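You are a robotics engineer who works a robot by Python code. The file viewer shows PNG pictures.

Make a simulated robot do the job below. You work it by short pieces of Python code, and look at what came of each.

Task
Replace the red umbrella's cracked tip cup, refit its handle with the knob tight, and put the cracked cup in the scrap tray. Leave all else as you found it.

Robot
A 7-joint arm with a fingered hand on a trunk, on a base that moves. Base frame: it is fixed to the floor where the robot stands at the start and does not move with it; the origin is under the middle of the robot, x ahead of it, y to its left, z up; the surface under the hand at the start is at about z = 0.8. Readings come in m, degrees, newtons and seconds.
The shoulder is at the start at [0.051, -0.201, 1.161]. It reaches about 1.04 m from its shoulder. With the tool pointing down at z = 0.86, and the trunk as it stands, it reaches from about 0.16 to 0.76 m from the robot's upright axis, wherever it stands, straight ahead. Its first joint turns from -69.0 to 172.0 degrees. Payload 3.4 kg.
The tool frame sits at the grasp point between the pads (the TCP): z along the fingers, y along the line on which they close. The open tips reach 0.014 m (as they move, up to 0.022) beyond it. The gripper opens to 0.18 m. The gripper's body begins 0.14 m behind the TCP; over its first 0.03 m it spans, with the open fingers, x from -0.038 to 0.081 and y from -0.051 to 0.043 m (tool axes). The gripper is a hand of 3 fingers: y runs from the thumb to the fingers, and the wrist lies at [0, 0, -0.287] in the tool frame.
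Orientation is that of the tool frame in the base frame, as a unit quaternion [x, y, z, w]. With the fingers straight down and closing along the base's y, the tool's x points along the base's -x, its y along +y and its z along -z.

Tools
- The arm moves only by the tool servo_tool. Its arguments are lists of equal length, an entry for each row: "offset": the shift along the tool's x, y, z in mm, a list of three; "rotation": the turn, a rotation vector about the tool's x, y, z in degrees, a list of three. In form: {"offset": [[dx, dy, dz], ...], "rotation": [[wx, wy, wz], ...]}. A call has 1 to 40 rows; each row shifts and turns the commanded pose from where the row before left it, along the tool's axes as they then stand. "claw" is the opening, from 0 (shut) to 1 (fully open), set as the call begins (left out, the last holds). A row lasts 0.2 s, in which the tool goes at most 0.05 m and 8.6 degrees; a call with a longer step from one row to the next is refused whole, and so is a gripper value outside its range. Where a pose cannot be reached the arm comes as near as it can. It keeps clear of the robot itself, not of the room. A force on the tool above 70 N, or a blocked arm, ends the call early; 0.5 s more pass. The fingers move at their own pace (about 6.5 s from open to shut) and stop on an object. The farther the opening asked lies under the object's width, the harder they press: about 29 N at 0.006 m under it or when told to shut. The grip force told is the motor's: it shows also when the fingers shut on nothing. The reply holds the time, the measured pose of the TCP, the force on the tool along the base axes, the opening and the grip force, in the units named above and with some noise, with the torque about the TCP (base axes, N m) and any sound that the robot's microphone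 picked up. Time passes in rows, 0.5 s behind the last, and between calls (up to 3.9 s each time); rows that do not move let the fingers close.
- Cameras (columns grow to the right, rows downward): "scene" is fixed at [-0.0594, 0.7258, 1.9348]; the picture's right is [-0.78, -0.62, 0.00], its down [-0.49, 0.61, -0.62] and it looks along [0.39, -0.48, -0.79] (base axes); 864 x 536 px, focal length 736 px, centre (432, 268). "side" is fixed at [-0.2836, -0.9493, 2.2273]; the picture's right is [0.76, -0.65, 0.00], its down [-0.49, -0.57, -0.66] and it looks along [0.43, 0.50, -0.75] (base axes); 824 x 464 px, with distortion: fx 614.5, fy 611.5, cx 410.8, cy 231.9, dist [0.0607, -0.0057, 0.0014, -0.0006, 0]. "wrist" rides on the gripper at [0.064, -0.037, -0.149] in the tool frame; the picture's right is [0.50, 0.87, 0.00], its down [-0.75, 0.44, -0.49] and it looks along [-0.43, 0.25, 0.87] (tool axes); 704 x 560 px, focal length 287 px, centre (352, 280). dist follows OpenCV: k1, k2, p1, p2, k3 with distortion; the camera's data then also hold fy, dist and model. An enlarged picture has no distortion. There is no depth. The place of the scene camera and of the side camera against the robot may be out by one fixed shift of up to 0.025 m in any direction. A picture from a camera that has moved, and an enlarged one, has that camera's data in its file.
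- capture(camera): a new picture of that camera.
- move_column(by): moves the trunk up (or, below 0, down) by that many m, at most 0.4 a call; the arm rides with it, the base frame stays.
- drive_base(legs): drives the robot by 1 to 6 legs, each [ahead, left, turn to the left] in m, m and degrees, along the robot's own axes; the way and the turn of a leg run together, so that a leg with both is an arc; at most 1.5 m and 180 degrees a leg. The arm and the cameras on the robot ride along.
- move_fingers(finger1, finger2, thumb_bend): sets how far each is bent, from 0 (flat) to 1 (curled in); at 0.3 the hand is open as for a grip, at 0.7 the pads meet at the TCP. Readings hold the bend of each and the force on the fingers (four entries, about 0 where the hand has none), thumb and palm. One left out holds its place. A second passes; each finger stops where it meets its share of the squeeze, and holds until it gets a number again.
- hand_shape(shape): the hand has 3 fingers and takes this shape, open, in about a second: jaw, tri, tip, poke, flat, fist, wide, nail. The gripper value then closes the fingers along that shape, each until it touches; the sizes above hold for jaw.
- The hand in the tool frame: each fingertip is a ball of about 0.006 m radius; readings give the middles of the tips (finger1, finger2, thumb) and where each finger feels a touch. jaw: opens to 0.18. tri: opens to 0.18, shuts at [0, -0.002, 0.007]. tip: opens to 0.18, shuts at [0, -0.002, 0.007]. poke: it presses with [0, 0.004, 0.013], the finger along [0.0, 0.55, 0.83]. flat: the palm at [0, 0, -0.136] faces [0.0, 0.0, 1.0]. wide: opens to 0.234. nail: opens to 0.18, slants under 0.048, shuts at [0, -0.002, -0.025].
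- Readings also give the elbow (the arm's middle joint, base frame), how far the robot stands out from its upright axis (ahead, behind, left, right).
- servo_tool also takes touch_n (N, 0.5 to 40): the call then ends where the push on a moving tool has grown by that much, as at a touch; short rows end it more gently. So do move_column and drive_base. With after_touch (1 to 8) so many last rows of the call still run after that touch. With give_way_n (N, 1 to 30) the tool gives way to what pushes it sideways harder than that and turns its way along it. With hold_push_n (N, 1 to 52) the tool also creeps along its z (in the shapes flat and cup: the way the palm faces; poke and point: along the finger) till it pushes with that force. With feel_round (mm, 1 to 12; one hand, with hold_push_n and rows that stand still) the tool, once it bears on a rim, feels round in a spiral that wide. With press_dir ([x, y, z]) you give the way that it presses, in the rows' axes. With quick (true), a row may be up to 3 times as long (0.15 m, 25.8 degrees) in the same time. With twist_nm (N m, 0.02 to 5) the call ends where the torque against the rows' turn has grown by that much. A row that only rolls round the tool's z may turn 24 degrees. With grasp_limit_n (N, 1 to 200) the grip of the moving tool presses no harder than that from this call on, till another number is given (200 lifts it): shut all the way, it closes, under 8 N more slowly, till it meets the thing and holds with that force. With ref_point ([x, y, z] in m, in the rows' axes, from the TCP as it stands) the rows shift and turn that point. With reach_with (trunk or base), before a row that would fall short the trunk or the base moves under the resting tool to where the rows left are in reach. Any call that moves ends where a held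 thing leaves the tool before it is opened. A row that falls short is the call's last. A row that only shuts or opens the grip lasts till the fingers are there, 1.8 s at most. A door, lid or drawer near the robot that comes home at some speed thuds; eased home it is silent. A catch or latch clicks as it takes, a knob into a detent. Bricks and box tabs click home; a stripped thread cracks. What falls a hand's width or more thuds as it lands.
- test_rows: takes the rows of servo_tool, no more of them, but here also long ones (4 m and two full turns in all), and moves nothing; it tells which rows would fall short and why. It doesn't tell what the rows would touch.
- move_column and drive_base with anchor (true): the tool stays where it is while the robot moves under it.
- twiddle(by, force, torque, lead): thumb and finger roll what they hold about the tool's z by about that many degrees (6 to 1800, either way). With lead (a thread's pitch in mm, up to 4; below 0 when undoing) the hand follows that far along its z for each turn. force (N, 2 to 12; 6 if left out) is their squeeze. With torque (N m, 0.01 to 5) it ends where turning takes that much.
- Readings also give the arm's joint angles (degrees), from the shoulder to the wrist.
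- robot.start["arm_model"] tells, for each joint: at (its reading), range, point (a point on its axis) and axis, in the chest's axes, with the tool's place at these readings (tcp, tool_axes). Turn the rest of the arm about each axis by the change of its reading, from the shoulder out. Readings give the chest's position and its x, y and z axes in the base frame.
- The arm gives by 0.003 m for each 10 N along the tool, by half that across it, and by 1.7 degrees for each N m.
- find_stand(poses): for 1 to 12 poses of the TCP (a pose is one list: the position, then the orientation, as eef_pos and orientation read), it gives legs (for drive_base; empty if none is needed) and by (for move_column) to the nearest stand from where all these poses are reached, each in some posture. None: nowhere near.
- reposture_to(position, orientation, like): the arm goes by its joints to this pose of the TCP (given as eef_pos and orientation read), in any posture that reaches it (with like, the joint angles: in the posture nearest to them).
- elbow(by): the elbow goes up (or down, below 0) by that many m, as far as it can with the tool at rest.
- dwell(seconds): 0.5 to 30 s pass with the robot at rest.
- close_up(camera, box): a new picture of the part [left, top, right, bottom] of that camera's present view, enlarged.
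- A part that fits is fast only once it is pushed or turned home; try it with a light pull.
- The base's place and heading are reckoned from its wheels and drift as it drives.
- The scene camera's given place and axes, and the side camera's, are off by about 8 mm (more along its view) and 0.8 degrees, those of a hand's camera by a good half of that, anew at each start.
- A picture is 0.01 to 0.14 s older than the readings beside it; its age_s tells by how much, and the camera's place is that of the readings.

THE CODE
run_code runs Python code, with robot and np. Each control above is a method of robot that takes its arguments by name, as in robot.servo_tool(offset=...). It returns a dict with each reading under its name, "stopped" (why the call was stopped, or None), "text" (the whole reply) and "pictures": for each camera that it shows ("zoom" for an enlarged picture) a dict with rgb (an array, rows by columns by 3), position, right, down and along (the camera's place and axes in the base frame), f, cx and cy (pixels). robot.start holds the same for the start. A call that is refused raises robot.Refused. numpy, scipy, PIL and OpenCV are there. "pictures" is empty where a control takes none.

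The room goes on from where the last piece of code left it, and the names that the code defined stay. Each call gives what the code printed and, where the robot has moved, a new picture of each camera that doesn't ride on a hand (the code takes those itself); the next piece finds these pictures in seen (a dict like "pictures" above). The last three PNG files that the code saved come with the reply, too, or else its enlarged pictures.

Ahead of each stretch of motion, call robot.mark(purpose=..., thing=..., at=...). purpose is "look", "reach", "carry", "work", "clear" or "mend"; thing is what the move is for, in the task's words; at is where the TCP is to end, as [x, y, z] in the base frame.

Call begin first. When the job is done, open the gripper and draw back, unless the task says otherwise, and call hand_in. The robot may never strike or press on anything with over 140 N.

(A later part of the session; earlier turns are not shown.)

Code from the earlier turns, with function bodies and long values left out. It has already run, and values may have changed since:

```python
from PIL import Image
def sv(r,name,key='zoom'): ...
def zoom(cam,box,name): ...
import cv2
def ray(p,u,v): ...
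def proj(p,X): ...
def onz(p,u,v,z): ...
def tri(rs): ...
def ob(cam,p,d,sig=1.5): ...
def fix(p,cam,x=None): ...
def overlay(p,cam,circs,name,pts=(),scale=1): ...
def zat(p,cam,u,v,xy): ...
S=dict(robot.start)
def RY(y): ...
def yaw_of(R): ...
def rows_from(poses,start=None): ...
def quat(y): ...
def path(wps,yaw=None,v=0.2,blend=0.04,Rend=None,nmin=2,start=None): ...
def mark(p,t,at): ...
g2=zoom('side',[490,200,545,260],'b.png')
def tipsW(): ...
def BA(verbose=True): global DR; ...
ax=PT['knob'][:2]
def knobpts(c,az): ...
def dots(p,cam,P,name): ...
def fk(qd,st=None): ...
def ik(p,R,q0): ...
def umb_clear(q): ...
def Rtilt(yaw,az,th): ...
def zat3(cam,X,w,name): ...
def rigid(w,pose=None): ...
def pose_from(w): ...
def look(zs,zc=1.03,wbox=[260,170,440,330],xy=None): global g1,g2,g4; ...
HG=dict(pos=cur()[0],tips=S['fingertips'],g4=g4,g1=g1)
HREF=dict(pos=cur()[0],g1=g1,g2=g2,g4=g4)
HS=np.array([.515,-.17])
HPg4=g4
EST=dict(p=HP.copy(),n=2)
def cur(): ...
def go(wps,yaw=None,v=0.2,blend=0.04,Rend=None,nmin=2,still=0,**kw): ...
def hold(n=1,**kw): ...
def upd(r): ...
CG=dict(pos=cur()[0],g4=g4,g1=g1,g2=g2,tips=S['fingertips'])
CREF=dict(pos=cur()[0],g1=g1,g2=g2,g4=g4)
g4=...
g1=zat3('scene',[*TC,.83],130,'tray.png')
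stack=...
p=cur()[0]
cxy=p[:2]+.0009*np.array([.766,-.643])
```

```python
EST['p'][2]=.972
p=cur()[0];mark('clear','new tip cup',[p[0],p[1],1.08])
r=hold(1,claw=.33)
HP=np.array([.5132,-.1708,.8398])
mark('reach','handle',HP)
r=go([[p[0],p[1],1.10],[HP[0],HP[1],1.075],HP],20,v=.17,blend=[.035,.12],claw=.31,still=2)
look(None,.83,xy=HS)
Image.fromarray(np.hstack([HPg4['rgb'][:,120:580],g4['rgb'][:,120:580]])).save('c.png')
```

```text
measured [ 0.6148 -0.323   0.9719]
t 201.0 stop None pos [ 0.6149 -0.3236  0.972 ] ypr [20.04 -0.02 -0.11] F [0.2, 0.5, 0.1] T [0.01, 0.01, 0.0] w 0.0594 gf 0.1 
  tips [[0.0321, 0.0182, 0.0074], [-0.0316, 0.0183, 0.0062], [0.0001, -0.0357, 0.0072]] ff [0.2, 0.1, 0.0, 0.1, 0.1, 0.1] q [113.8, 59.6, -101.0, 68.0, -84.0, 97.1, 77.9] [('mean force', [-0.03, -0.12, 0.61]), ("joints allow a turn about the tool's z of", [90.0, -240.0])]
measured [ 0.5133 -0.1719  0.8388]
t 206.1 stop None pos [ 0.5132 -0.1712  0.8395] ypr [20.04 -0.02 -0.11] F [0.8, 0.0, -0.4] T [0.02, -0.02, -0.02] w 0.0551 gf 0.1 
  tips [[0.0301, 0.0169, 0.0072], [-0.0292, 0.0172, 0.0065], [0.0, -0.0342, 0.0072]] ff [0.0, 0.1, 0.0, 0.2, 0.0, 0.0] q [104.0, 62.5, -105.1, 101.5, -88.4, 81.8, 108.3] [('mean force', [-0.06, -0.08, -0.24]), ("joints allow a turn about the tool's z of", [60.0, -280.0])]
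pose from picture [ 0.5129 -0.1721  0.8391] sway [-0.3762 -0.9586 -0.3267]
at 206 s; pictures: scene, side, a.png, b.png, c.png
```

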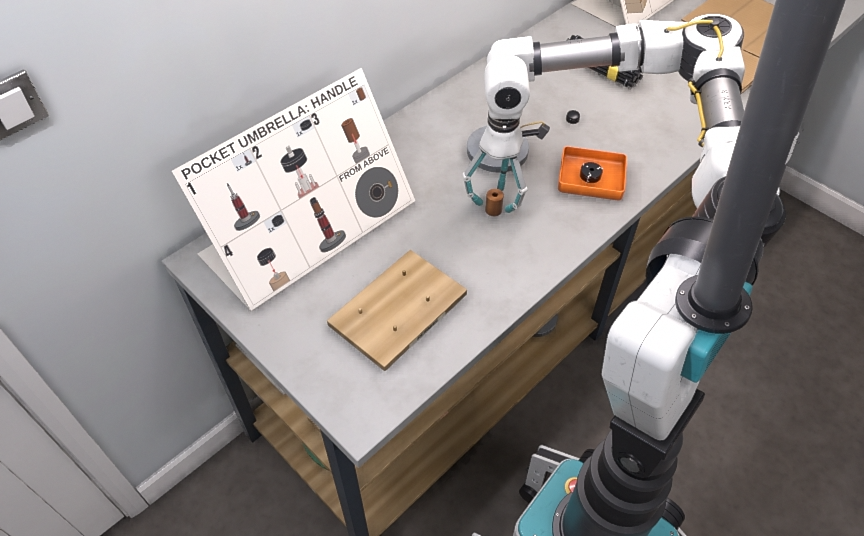

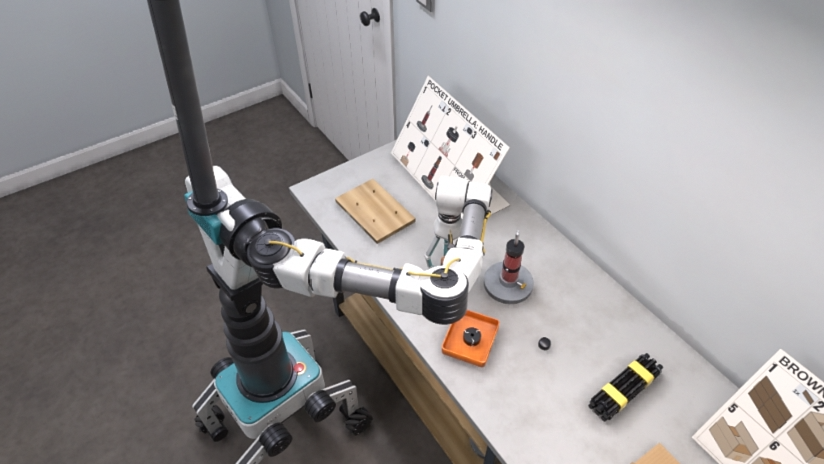

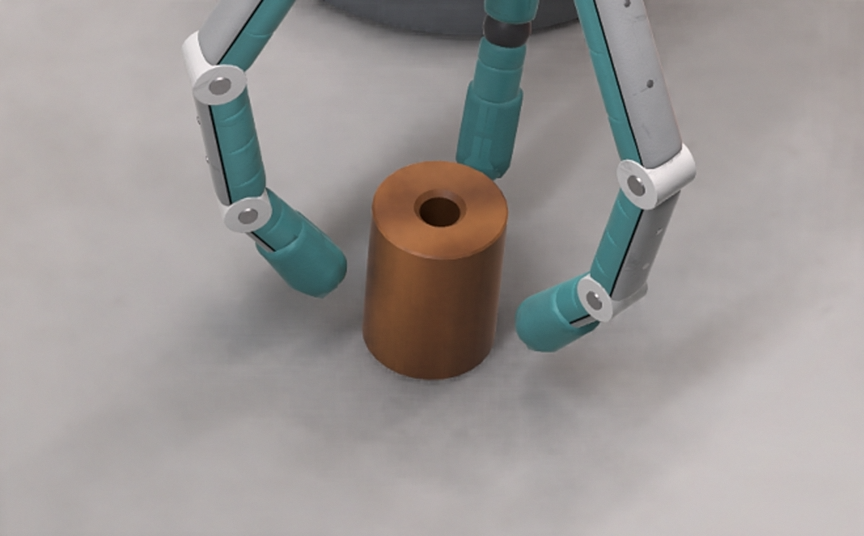

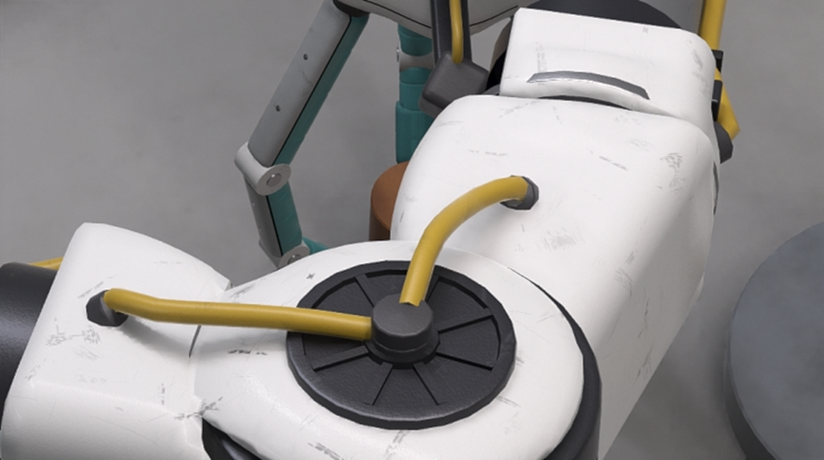

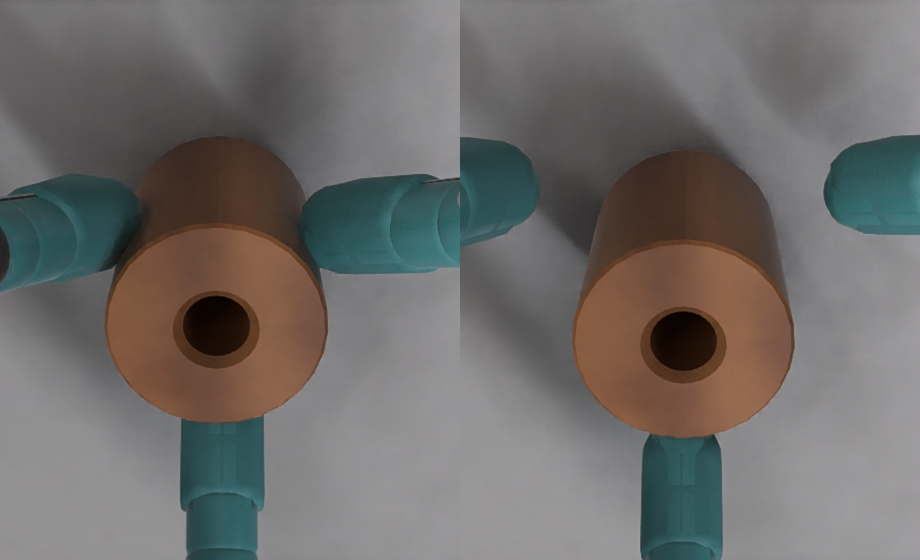

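```python
p=cur()[0]+.0023*np.array([.643,.766,0])
r=go([p],nmin=1,v=.05,claw=0.0,grasp_limit_n=6,still=10)
if .027<S['grip_width']<.036 and min(S['finger forces'][i] for i in (0,1,4))>2.5:
    mark('carry','handle',[*ax,1.015])
    p=cur()[0];hxy=np.array([.6142,-.3228])
    r=go([[p[0],p[1],1.09],[*hxy,1.112],[*hxy,1.0837]],20,v=.14,blend=[.12,.02],claw=0.0,grasp_limit_n=6,still=3)
    look(None,1.04)
    Image.fromarray(np.hstack([stack(HREF['g1'],HREF['g2'],HREF['g4']),stack(g1,g2,g4)])).save('c.png')
```

```text
measured [ 0.5148 -0.1701  0.8397]
t 208.4 stop None pos [ 0.5147 -0.1696  0.8395] ypr [20.04 -0.02 -0.11] F [0.5, 0.4, -0.7] T [0.02, -0.01, -0.01] w 0.029 gf 6.0 
  tips [[0.0212, 0.0122, 0.0073], [-0.0192, 0.0107, 0.0071], [0.0, -0.019, 0.0066]] ff [5.1, 5.3, 0.0, 0.0, 5.1, 0.0] q [103.9, 62.1, -105.0, 101.3, -88.4, 81.7, 108.5] [('mean force', [0.1, 0.12, 0.06]), ('touch', [[0.0168, 0.0111, 0.0076], [-0.0147, 0.0085, 0.0067], [0.0003, -0.0149, 0.007]]), ("joints allow a turn about the tool's z of", [60.0, -280.0])]
measured [ 0.613  -0.3228  1.0836]
t 213.7 stop None pos [ 0.6138 -0.3228  1.0837] ypr [20.04  0.   -0.  ] F [0.2, -0.5, -1.0] T [0.05, -0.01, 0.03] w 0.029 gf 6.3 
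  tips [[0.0193, 0.013, 0.0069], [-0.0169, 0.0116, 0.0076], [0.0, -0.019, 0.0066]] ff [6.0, 6.1, 0.0, 0.1, 4.9, 0.1] q [121.5, 55.0, -98.3, 60.5, -83.9, 108.0, 75.3] [('mean force', [-0.23, 0.54, -0.48]), ('touch', [[0.0176, 0.0108, 0.0065], [-0.0147, 0.0098, 0.0071], [0.0013, -0.0153, 0.007]]), ("joints allow a turn about the tool's z of", [100.0, -240.0])]
pose from picture [ 0.6135 -0.3217  1.0837] sway [-0.3186  1.0523  0.0029]
at 214 s; pictures: scene, side, a.png, b.png, c.png
```

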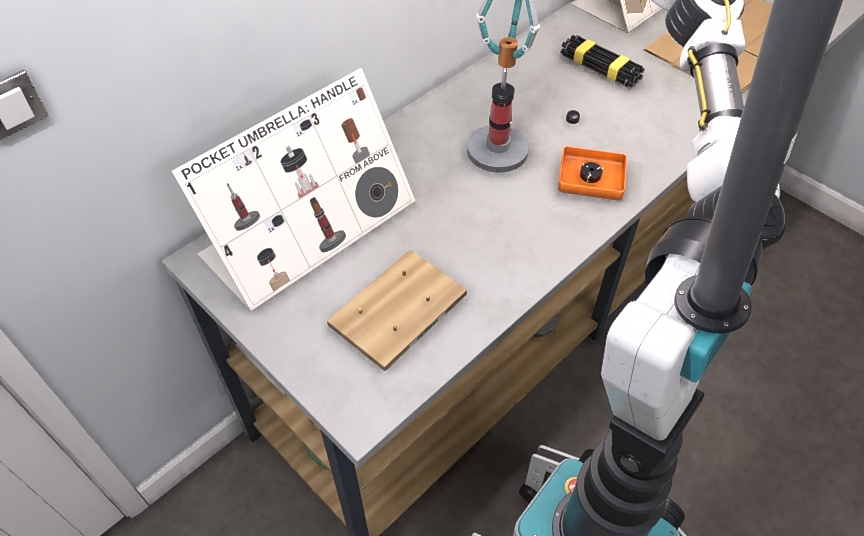

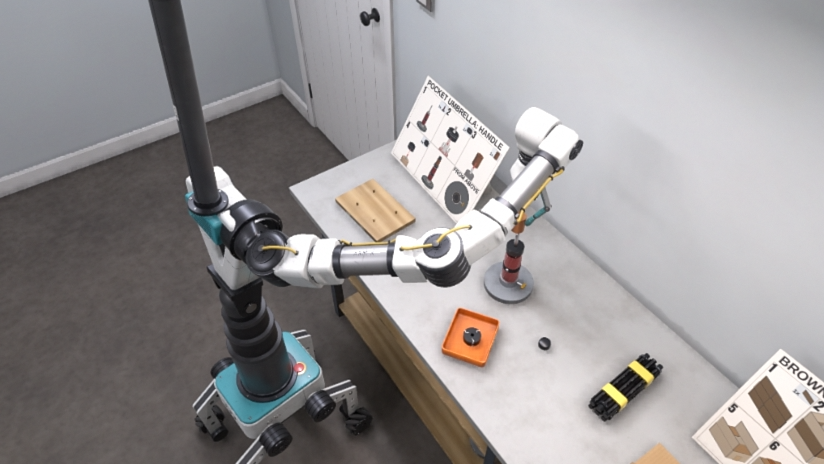

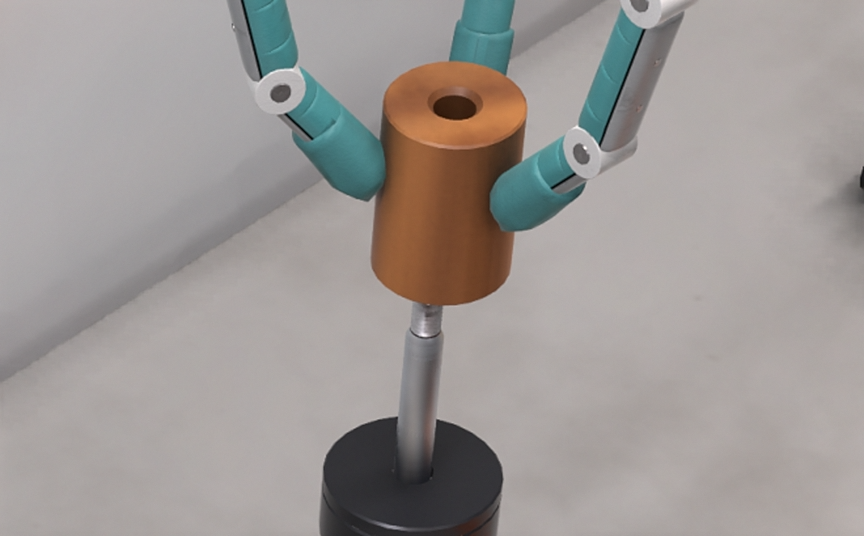

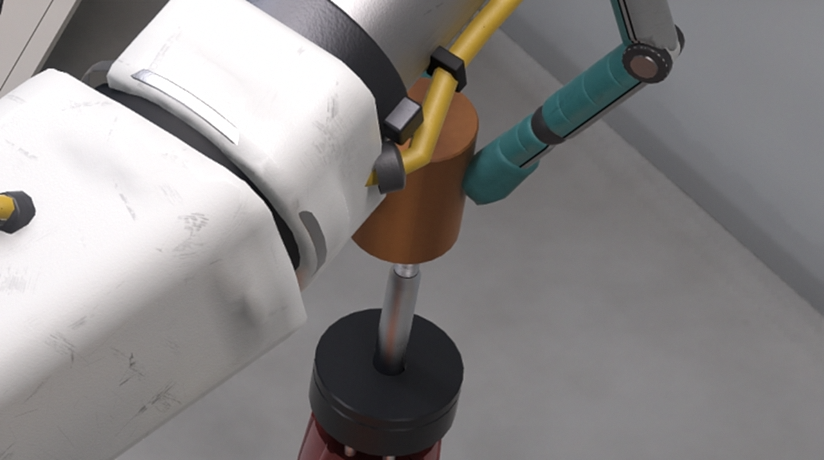

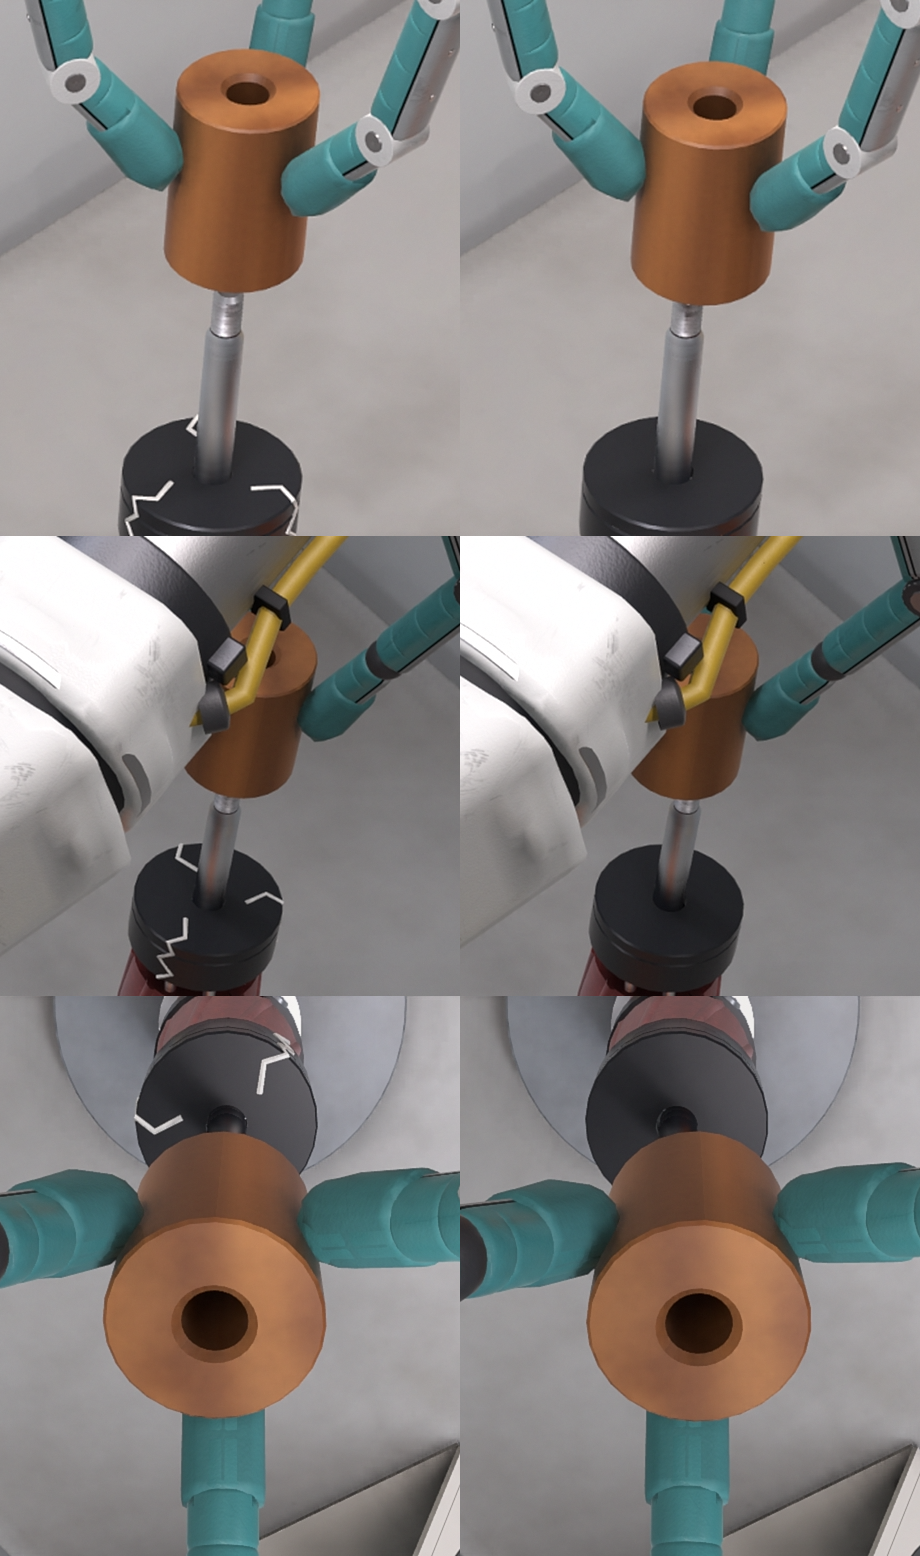

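```python
p=cur()[0];hxy=p[:2]+[.0042,-.0024]
mark('carry','handle',[*hxy,1.015])
r=go([[*hxy,1.0765]],v=.015,claw=0.0,grasp_limit_n=6,still=2)
look(None,1.04)
def line(p,a,b,name):
    im=p['rgb'].copy();a=np.array(a);b=np.array(b)
    for t in np.linspace(0,3.2,60): u,v=a+(b-a)*t;cv2.circle(im,(int(round(u)),int(round(v))),0,(0,255,0),-1)
    Image.fromarray(cv2.resize(im[:460,230:630],None,fx=2,fy=2,interpolation=cv2.INTER_CUBIC)).save(name)
line(g1,(414.5,470),(426.5,335),'a.png');line(g2,(388,360),(406,270),'b.png')
```

```text
measured [ 0.6179 -0.3256  1.0757]
t 215.2 stop None pos [ 0.618  -0.3253  1.0763] ypr [20.04  0.   -0.  ] F [-1.0, -0.3, -0.6] T [0.02, 0.0, -0.01] w 0.029 gf 5.9 
  tips [[0.0193, 0.013, 0.0069], [-0.0169, 0.0116, 0.0076], [0.0, -0.019, 0.0066]] ff [5.9, 6.1, 0.0, 0.0, 5.0, 0.0] q [120.8, 54.7, -98.5, 59.4, -84.1, 107.3, 74.4] [('mean force', [-0.25, 0.29, -0.1]), ('touch', [[0.0168, 0.0111, 0.007], [-0.0151, 0.0105, 0.0074], [0.0016, -0.0154, 0.0071]]), ("joints allow a turn about the tool's z of", [100.0, -240.0])]
pose from picture [ 0.618  -0.3245  1.0773] sway [0.0571 0.8135 0.963 ]
at 215 s; pictures: scene, side, c.png, a.png, b.png
```

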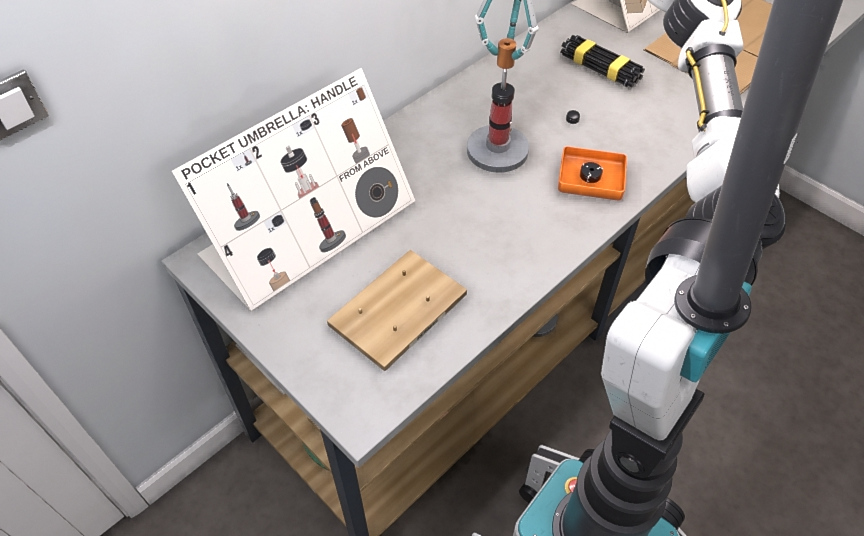

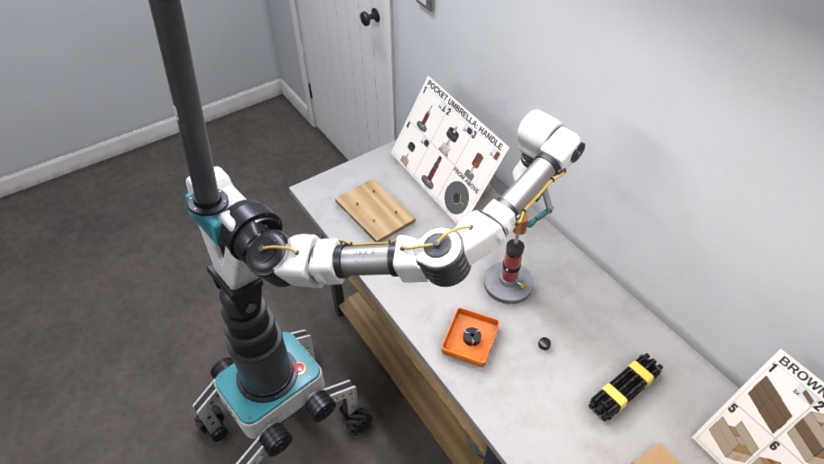

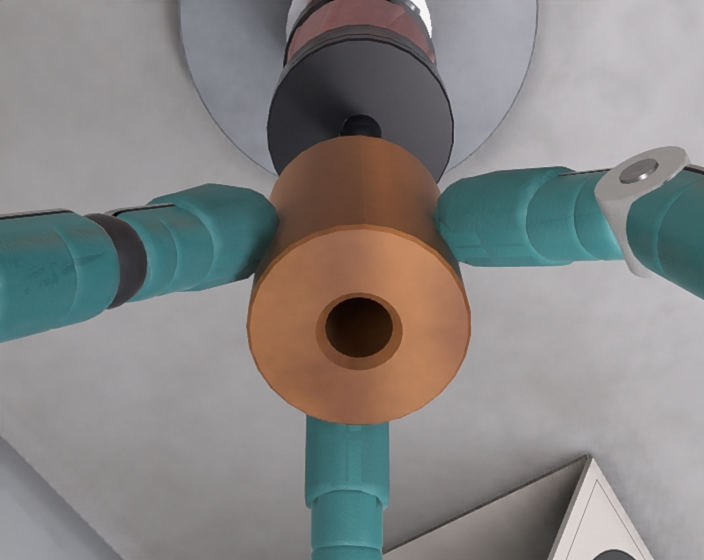

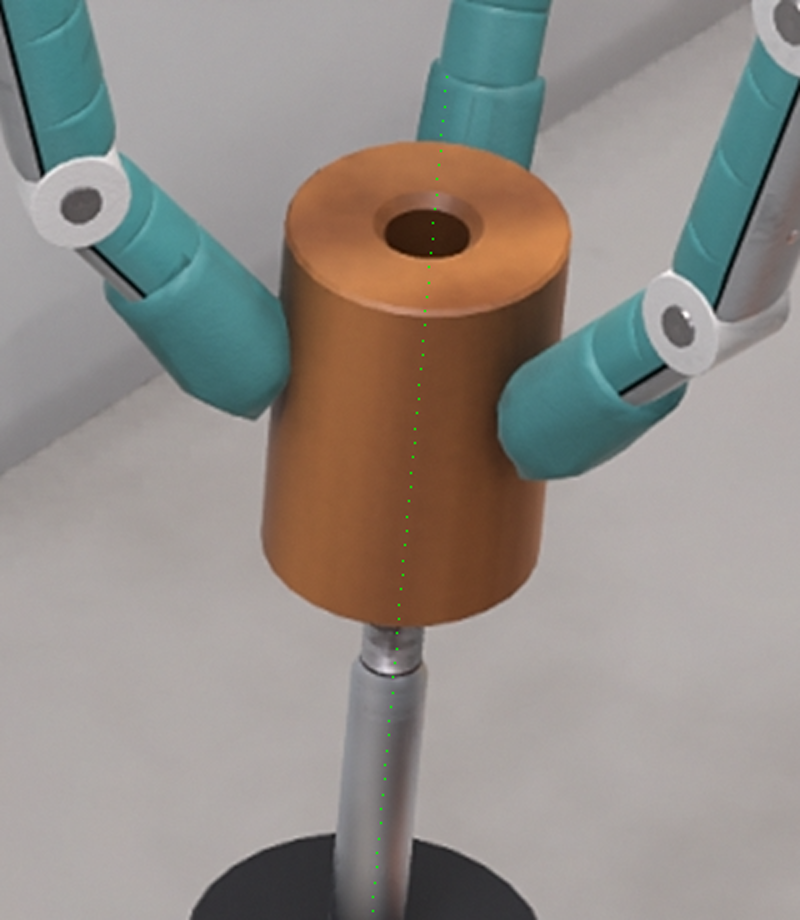

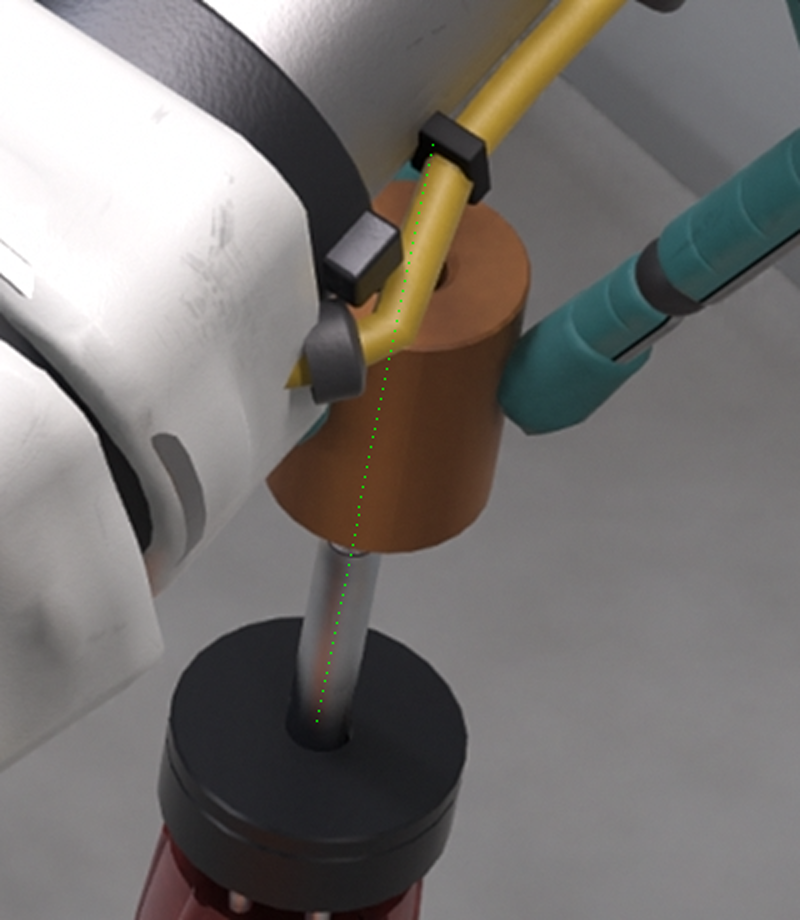

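```python
p=cur()[0];hxy=p[:2]+[-.0010,.0007]
mark('work','handle',[*hxy,1.015])
r=go([[*hxy,1.0735],[*hxy,1.012]],v=.025,blend=.002,claw=0.0,grasp_limit_n=6,touch_n=3.5,still=3)
look(None,1.01)
Image.fromarray(np.hstack([HG['g1']['rgb'][:,200:660],g1['rgb'][:,200:660]])).save('a.png')
```

```text
measured [ 0.6162 -0.3236  1.0121]
t 220.6 stop stopped in row 23: the force on the tool changed by as much as was asked; the commanded pose now lies on the row's line, as far along as the tool got pos [ 0.6162 -0.3236  1.0121] ypr [20.04  0.   -0.  ] F [0.9, -0.6, 2.7] T [0.02, 0.04, -0.02] w 0.0302 gf 6.3 
  tips [[0.0197, 0.0123, 0.0065], [-0.0182, 0.0107, 0.0078], [0.0, -0.019, 0.0066]] ff [6.4, 6.7, 0.1, 0.0, 5.3, 0.0] q [115.3, 58.0, -98.4, 65.2, -84.5, 101.4, 76.9] [('mean force', [0.4, -0.4, 2.83]), ('touch', [[0.0158, 0.0112, 0.0072], [-0.0154, 0.009, 0.007], [0.0001, -0.0147, 0.0079]]), ("joints allow a turn about the tool's z of", [90.0, -240.0]), ('stopped in row 23', "the force on the tool changed by as much as was asked; the commanded pose now lies on the row's line, as far along as the tool got")]
pose from picture [ 0.6157 -0.3242  1.0132] sway [-0.5162 -0.5765  1.1053]
at 221 s; pictures: scene, side, b.png, c.png, a.png
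```

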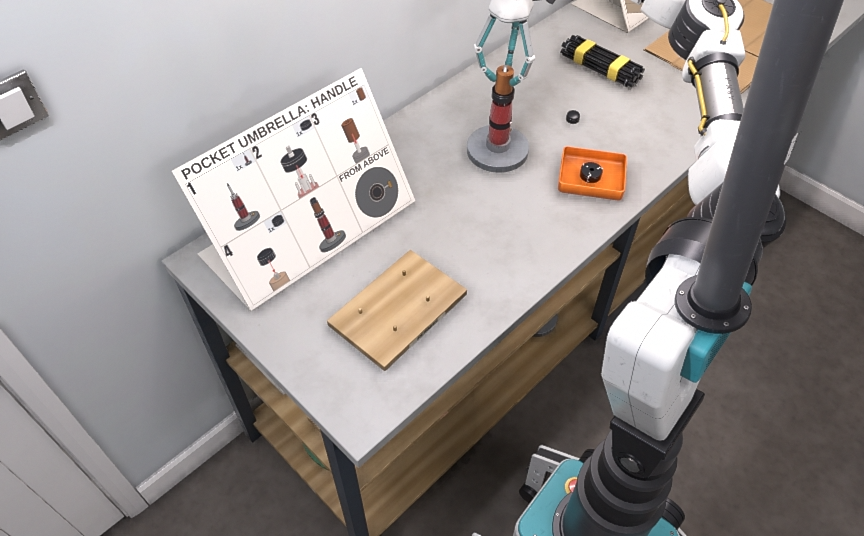

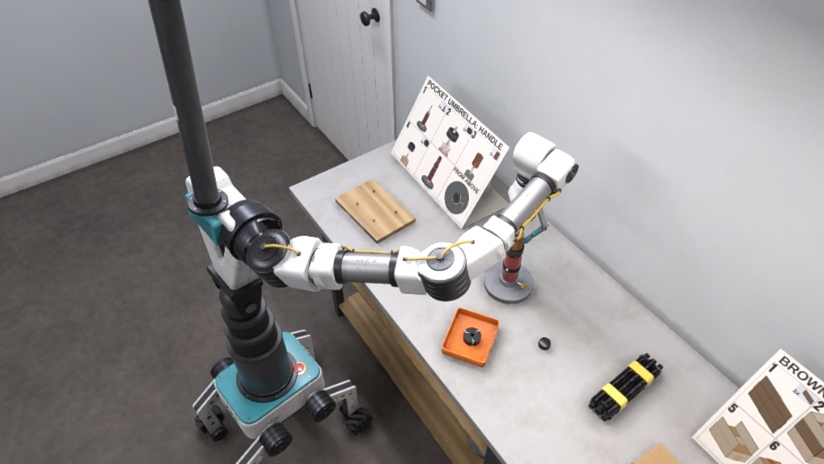

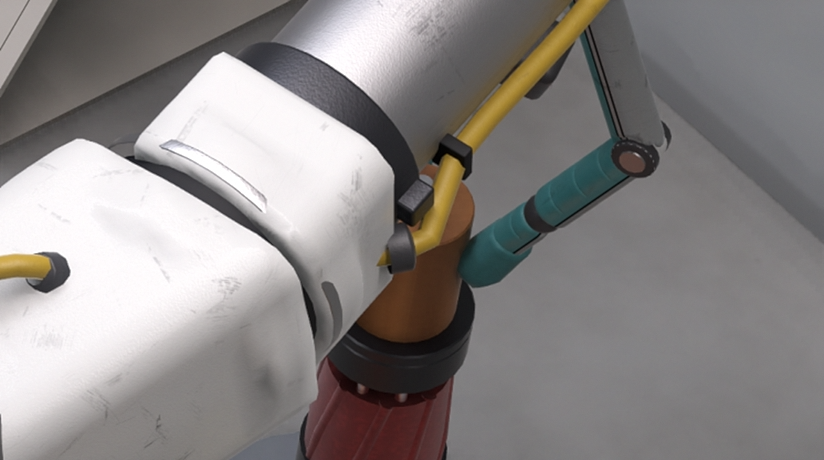

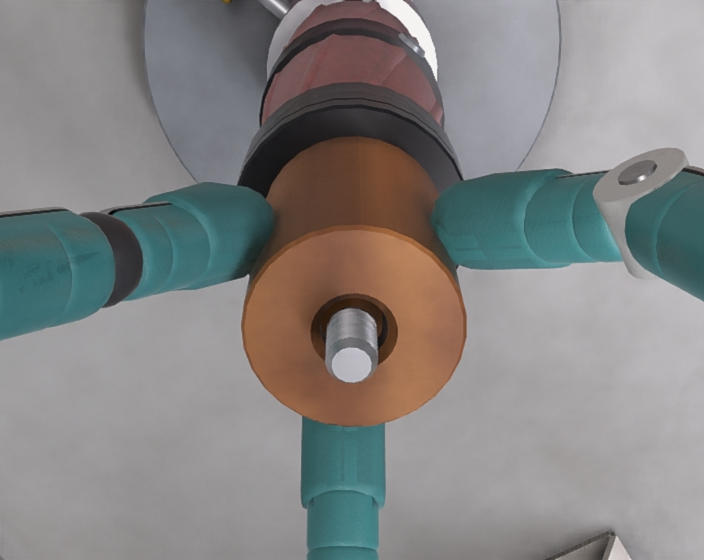

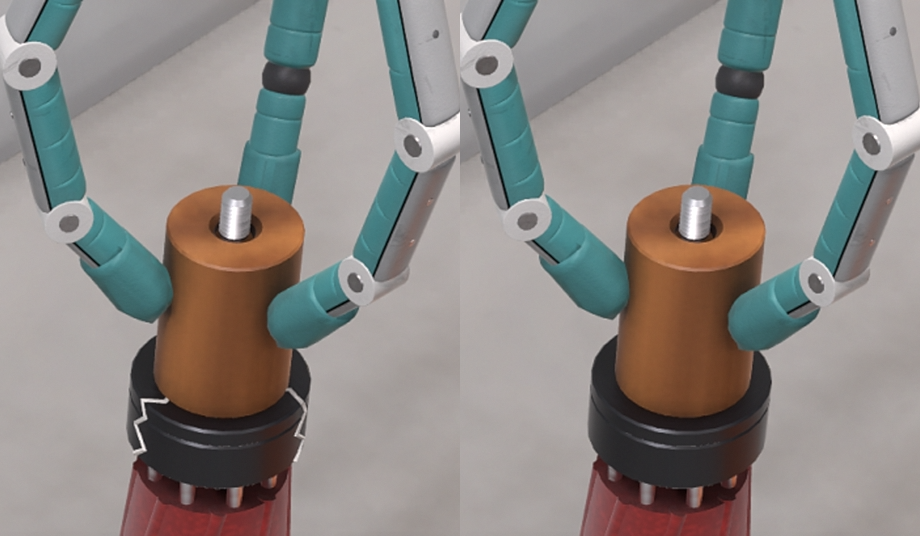

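```python
p=cur()[0];mark('clear','handle',[p[0],p[1],1.08])
r=hold(1,claw=.29)
KP=np.array([.5425,-.5213])
mark('reach','knob',[*KP,.8165])
r=go([[p[0],p[1],1.10],[*KP,1.07],[*KP,.836]],140,v=.17,blend=[.04,.12],claw=.27,still=3)
look([(*KP,.8185,.0148),(*KP,.801,.016)],.815,xy=KP)
```

```text
measured [ 0.6165 -0.3234  1.0122]
t 221.7 stop None pos [ 0.6163 -0.3235  1.0122] ypr [20.04  0.   -0.  ] F [-0.4, -0.4, -0.2] T [0.02, 0.02, 0.01] w 0.0524 gf 0.1 
  tips [[0.0289, 0.0168, 0.0072], [-0.0276, 0.0166, 0.0069], [-0.0001, -0.0319, 0.0067]] ff [0.0, 0.0, 0.0, 0.1, 0.1, 0.1] q [115.3, 58.1, -98.4, 65.3, -84.5, 101.4, 76.9] [('mean force', [0.44, -0.02, 0.92]), ("joints allow a turn about the tool's z of", [90.0, -240.0])]
measured [ 0.5433 -0.5228  0.8361]
t 227.0 stop None pos [ 0.5428 -0.5218  0.836 ] ypr [139.87  -0.03  -0.25] F [0.2, 0.2, 0.7] T [0.02, 0.02, -0.01] w 0.0494 gf 0.1 
  tips [[0.0269, 0.0169, 0.0079], [-0.0259, 0.0149, 0.0074], [0.0005, -0.031, 0.0079]] ff [0.1, 0.0, 0.0, 0.0, 0.1, 0.1] q [100.5, 73.5, -102.0, 56.7, -85.3, 83.9, -66.8] [('mean force', [0.44, -0.1, -0.31]), ("joints allow a turn about the tool's z of", [240.0, -100.0])]
pose from picture [ 0.5443 -0.5232  0.8355] sway [ 1.5513 -1.4006 -0.5289]
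at 227 s; pictures: scene, side, a.png, b.png, c.png
```

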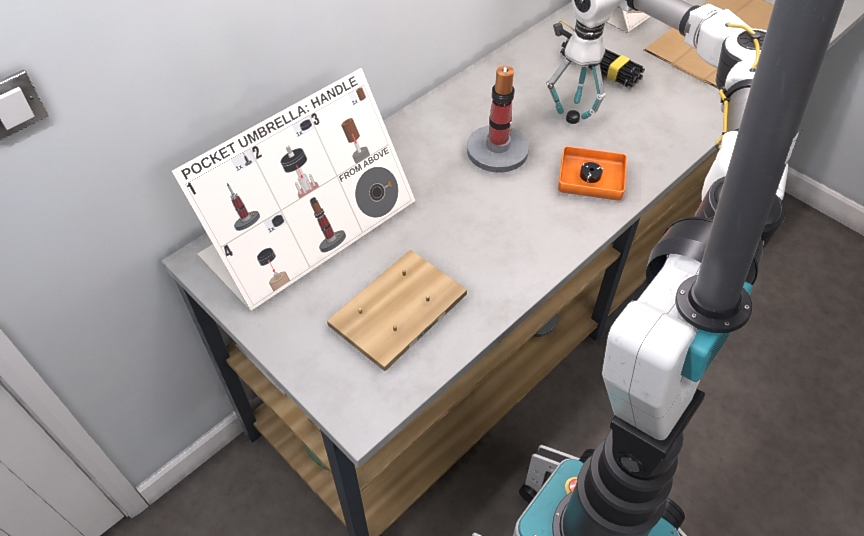

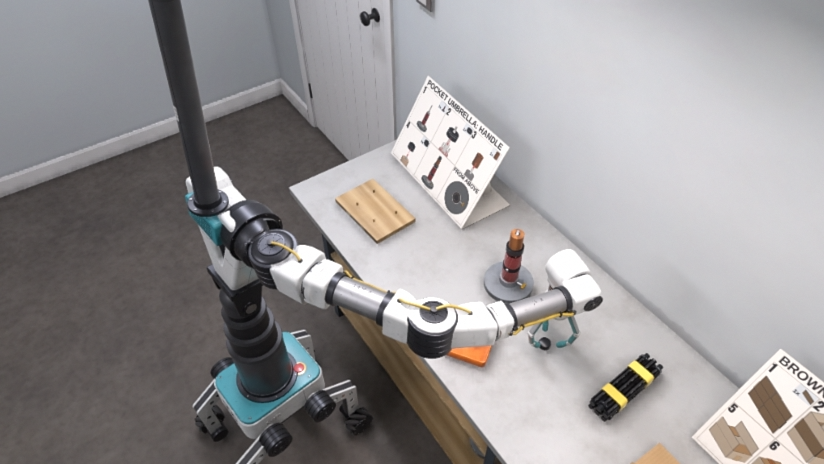

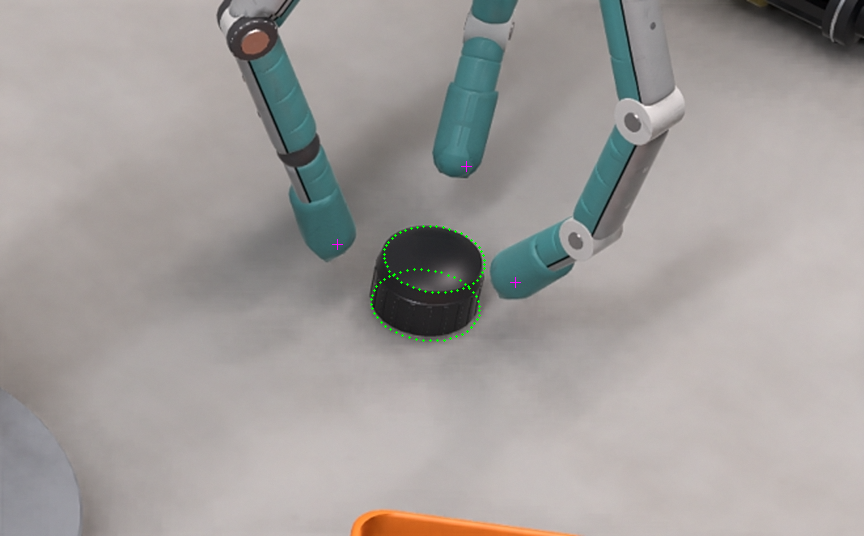

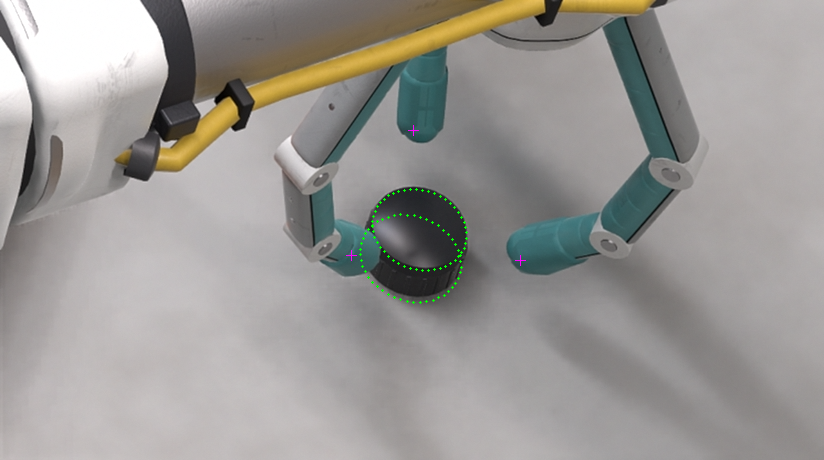

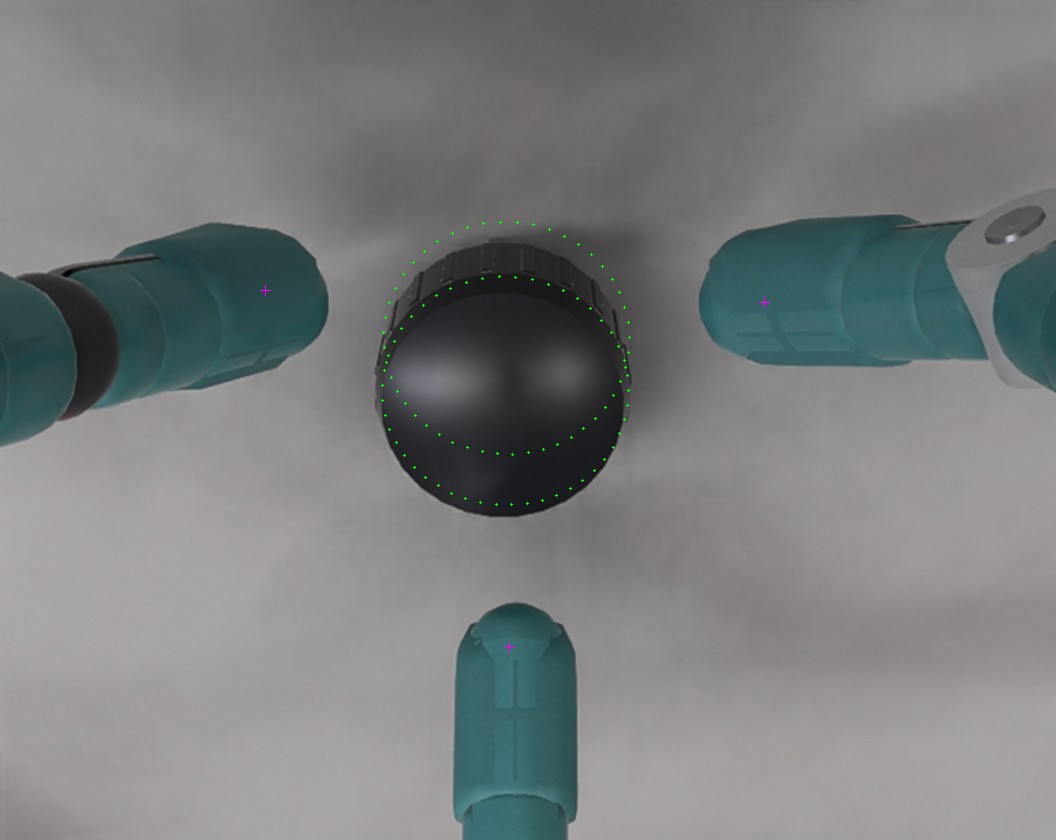

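```python
KP=KP+[-.0021,.0012]
mark('reach','knob',[*KP,.8165])
r=go([[*KP,.828],[*KP,.8163]],140,v=.03,blend=.004,claw=.225,touch_n=2.5,still=1)
look([(*KP,.8185,.0148),(*KP,.802,.016)],.815,xy=KP)
```

```text
measured [ 0.5396 -0.5213  0.8167]
t 228.6 stop None pos [ 0.5402 -0.5204  0.8164] ypr [140.12   0.03   0.25] F [0.0, 0.1, 0.1] T [0.01, -0.01, 0.0] w 0.0403 gf 0.0 
  tips [[0.023, 0.0137, 0.0068], [-0.0236, 0.0133, 0.0065], [0.0, -0.0269, 0.0077]] ff [0.0, 0.0, 0.0, 0.0, 0.1, 0.0] q [98.1, 73.6, -102.0, 56.8, -84.0, 81.9, -67.4] [("joints allow a turn about the tool's z of", [240.0, -100.0])]
pose from picture [ 0.5418 -0.5206  0.8168] sway [ 1.5756 -0.22    0.3969]
at 229 s; pictures: scene, side, a.png, b.png, c.png
```

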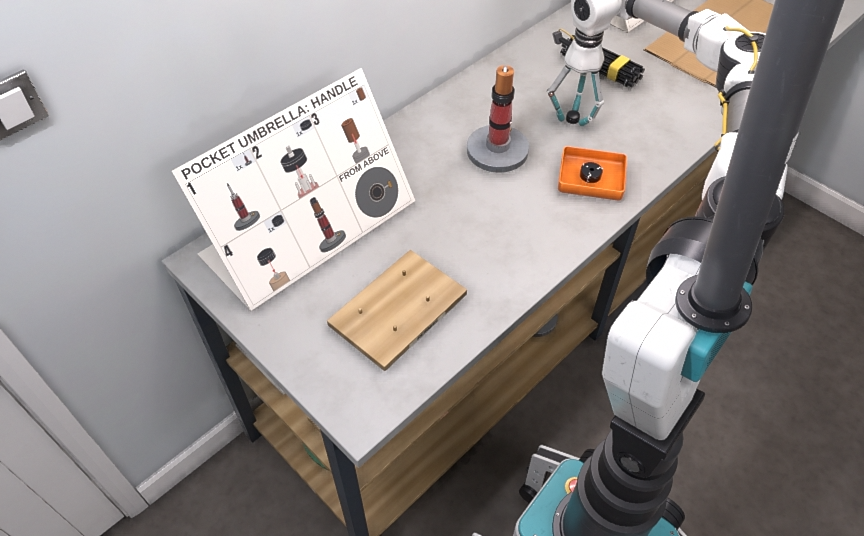

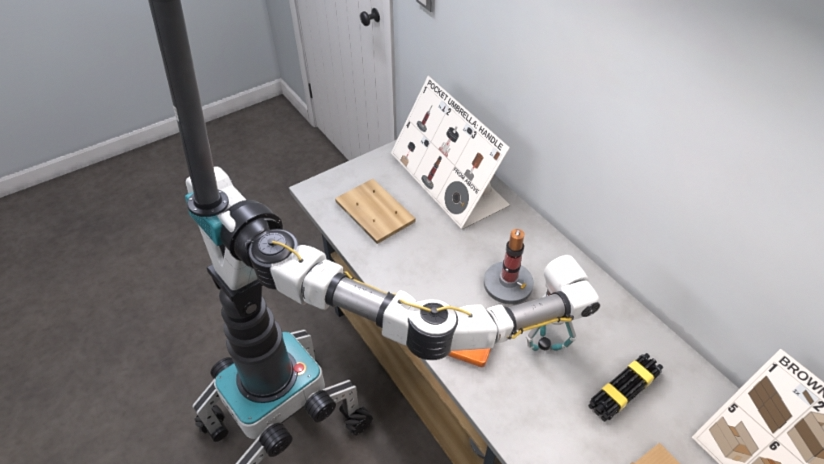

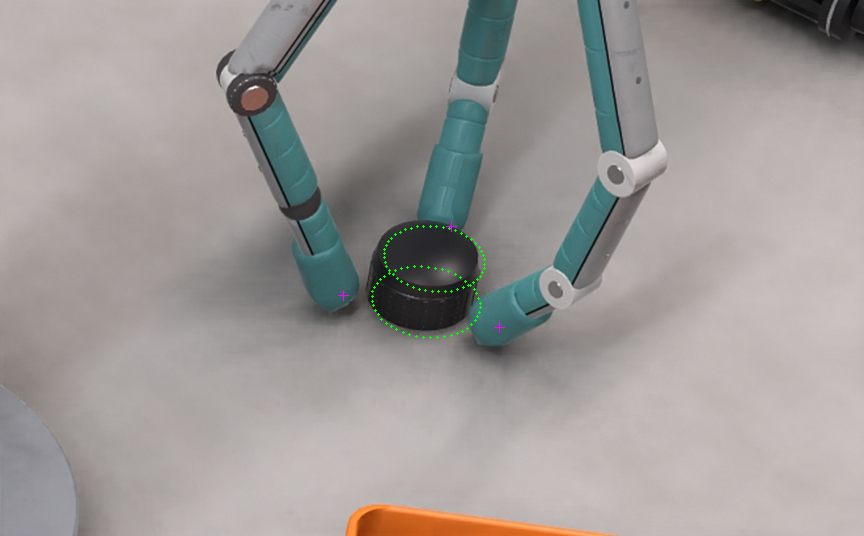

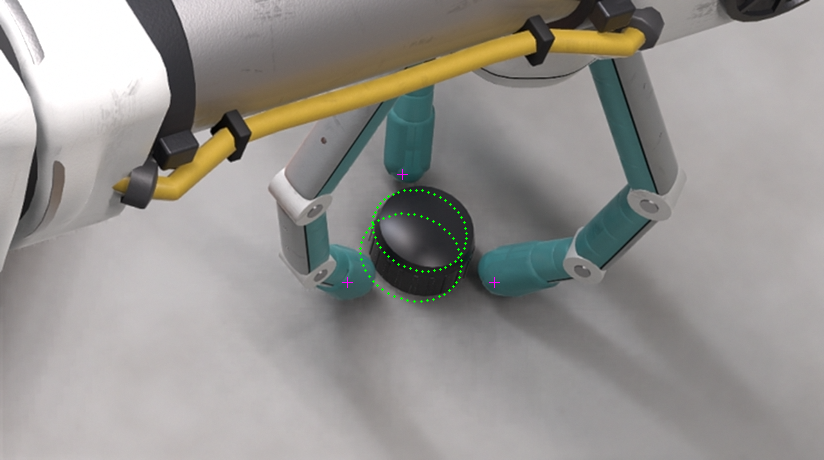

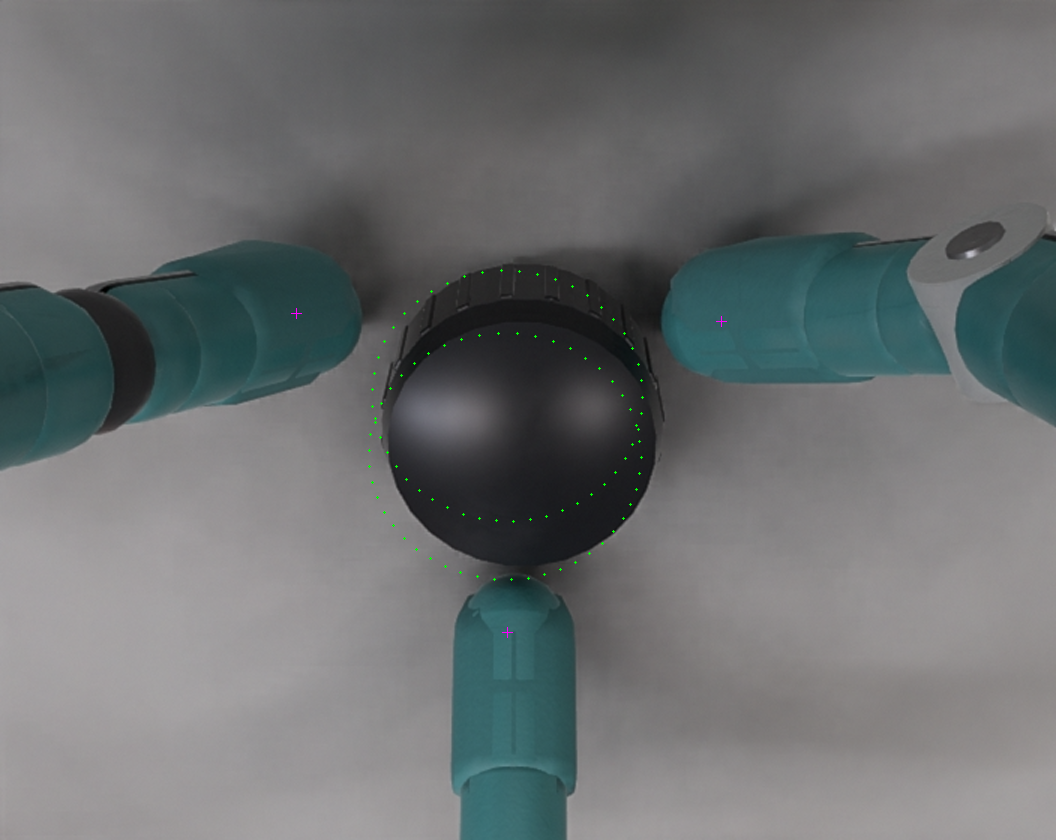

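```python
p=cur()[0]+[.0008,-.0010,-.0005]
r=go([p],nmin=1,v=.05,claw=0.0,grasp_limit_n=4,still=8)
ka_=zoom('wrist',[260,170,440,330],'c.png')
if .024<S['grip_width']<.033:
    mark('carry','knob',[*ax,1.045])
    p=cur()[0];r=go([p+[0,0,.016]],v=.03,claw=0.0,grasp_limit_n=4)
    look(None,.825,xy=KP)
    Image.fromarray(np.hstack([ka_['rgb'][:,120:580],g4['rgb'][:,120:580]])).save('c.png')
```

```text
measured [ 0.5428 -0.5222  0.818 ]
t 230.5 stop None pos [ 0.5414 -0.5216  0.8163] ypr [140.12  -0.08   0.22] F [0.7, 0.7, -0.3] T [0.0, -0.01, 0.03] w 0.0276 gf 4.0 
  tips [[0.018, 0.0112, 0.0074], [-0.017, 0.0104, 0.0073], [0.0002, -0.0183, 0.0072]] ff [3.9, 3.8, 0.1, 0.0, 3.8, 0.0] q [98.0, 73.3, -102.0, 56.3, -83.9, 81.8, -67.6] [('mean force', [0.17, -0.22, -0.15]), ('touch', [[0.014, 0.009, 0.0061], [-0.0137, 0.0061, 0.0065], [0.0011, -0.0146, 0.0066]]), ("joints allow a turn about the tool's z of", [240.0, -100.0])]
measured [ 0.543  -0.5223  0.8313]
t 232.0 stop None pos [ 0.5417 -0.5217  0.8321] ypr [140.12  -0.08   0.22] F [0.5, -0.6, 1.2] T [0.01, 0.0, 0.03] w 0.0277 gf 3.9 
  tips [[0.0191, 0.0096, 0.007], [-0.017, 0.0104, 0.0073], [0.0002, -0.0183, 0.0072]] ff [3.9, 3.5, 0.1, 0.0, 3.9, 0.0] q [99.4, 73.6, -101.3, 56.7, -84.8, 83.7, -67.4] [('touch', [[0.015, 0.0082, 0.0071], [-0.0135, 0.0075, 0.0068], [0.0006, -0.0149, 0.0077]]), ("joints allow a turn about the tool's z of", [240.0, -100.0])]
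pose from picture [ 0.5431 -0.5217  0.8326] sway [1.4207 0.0176 0.4662]
at 232 s; pictures: scene, side, a.png, b.png, c.png
```

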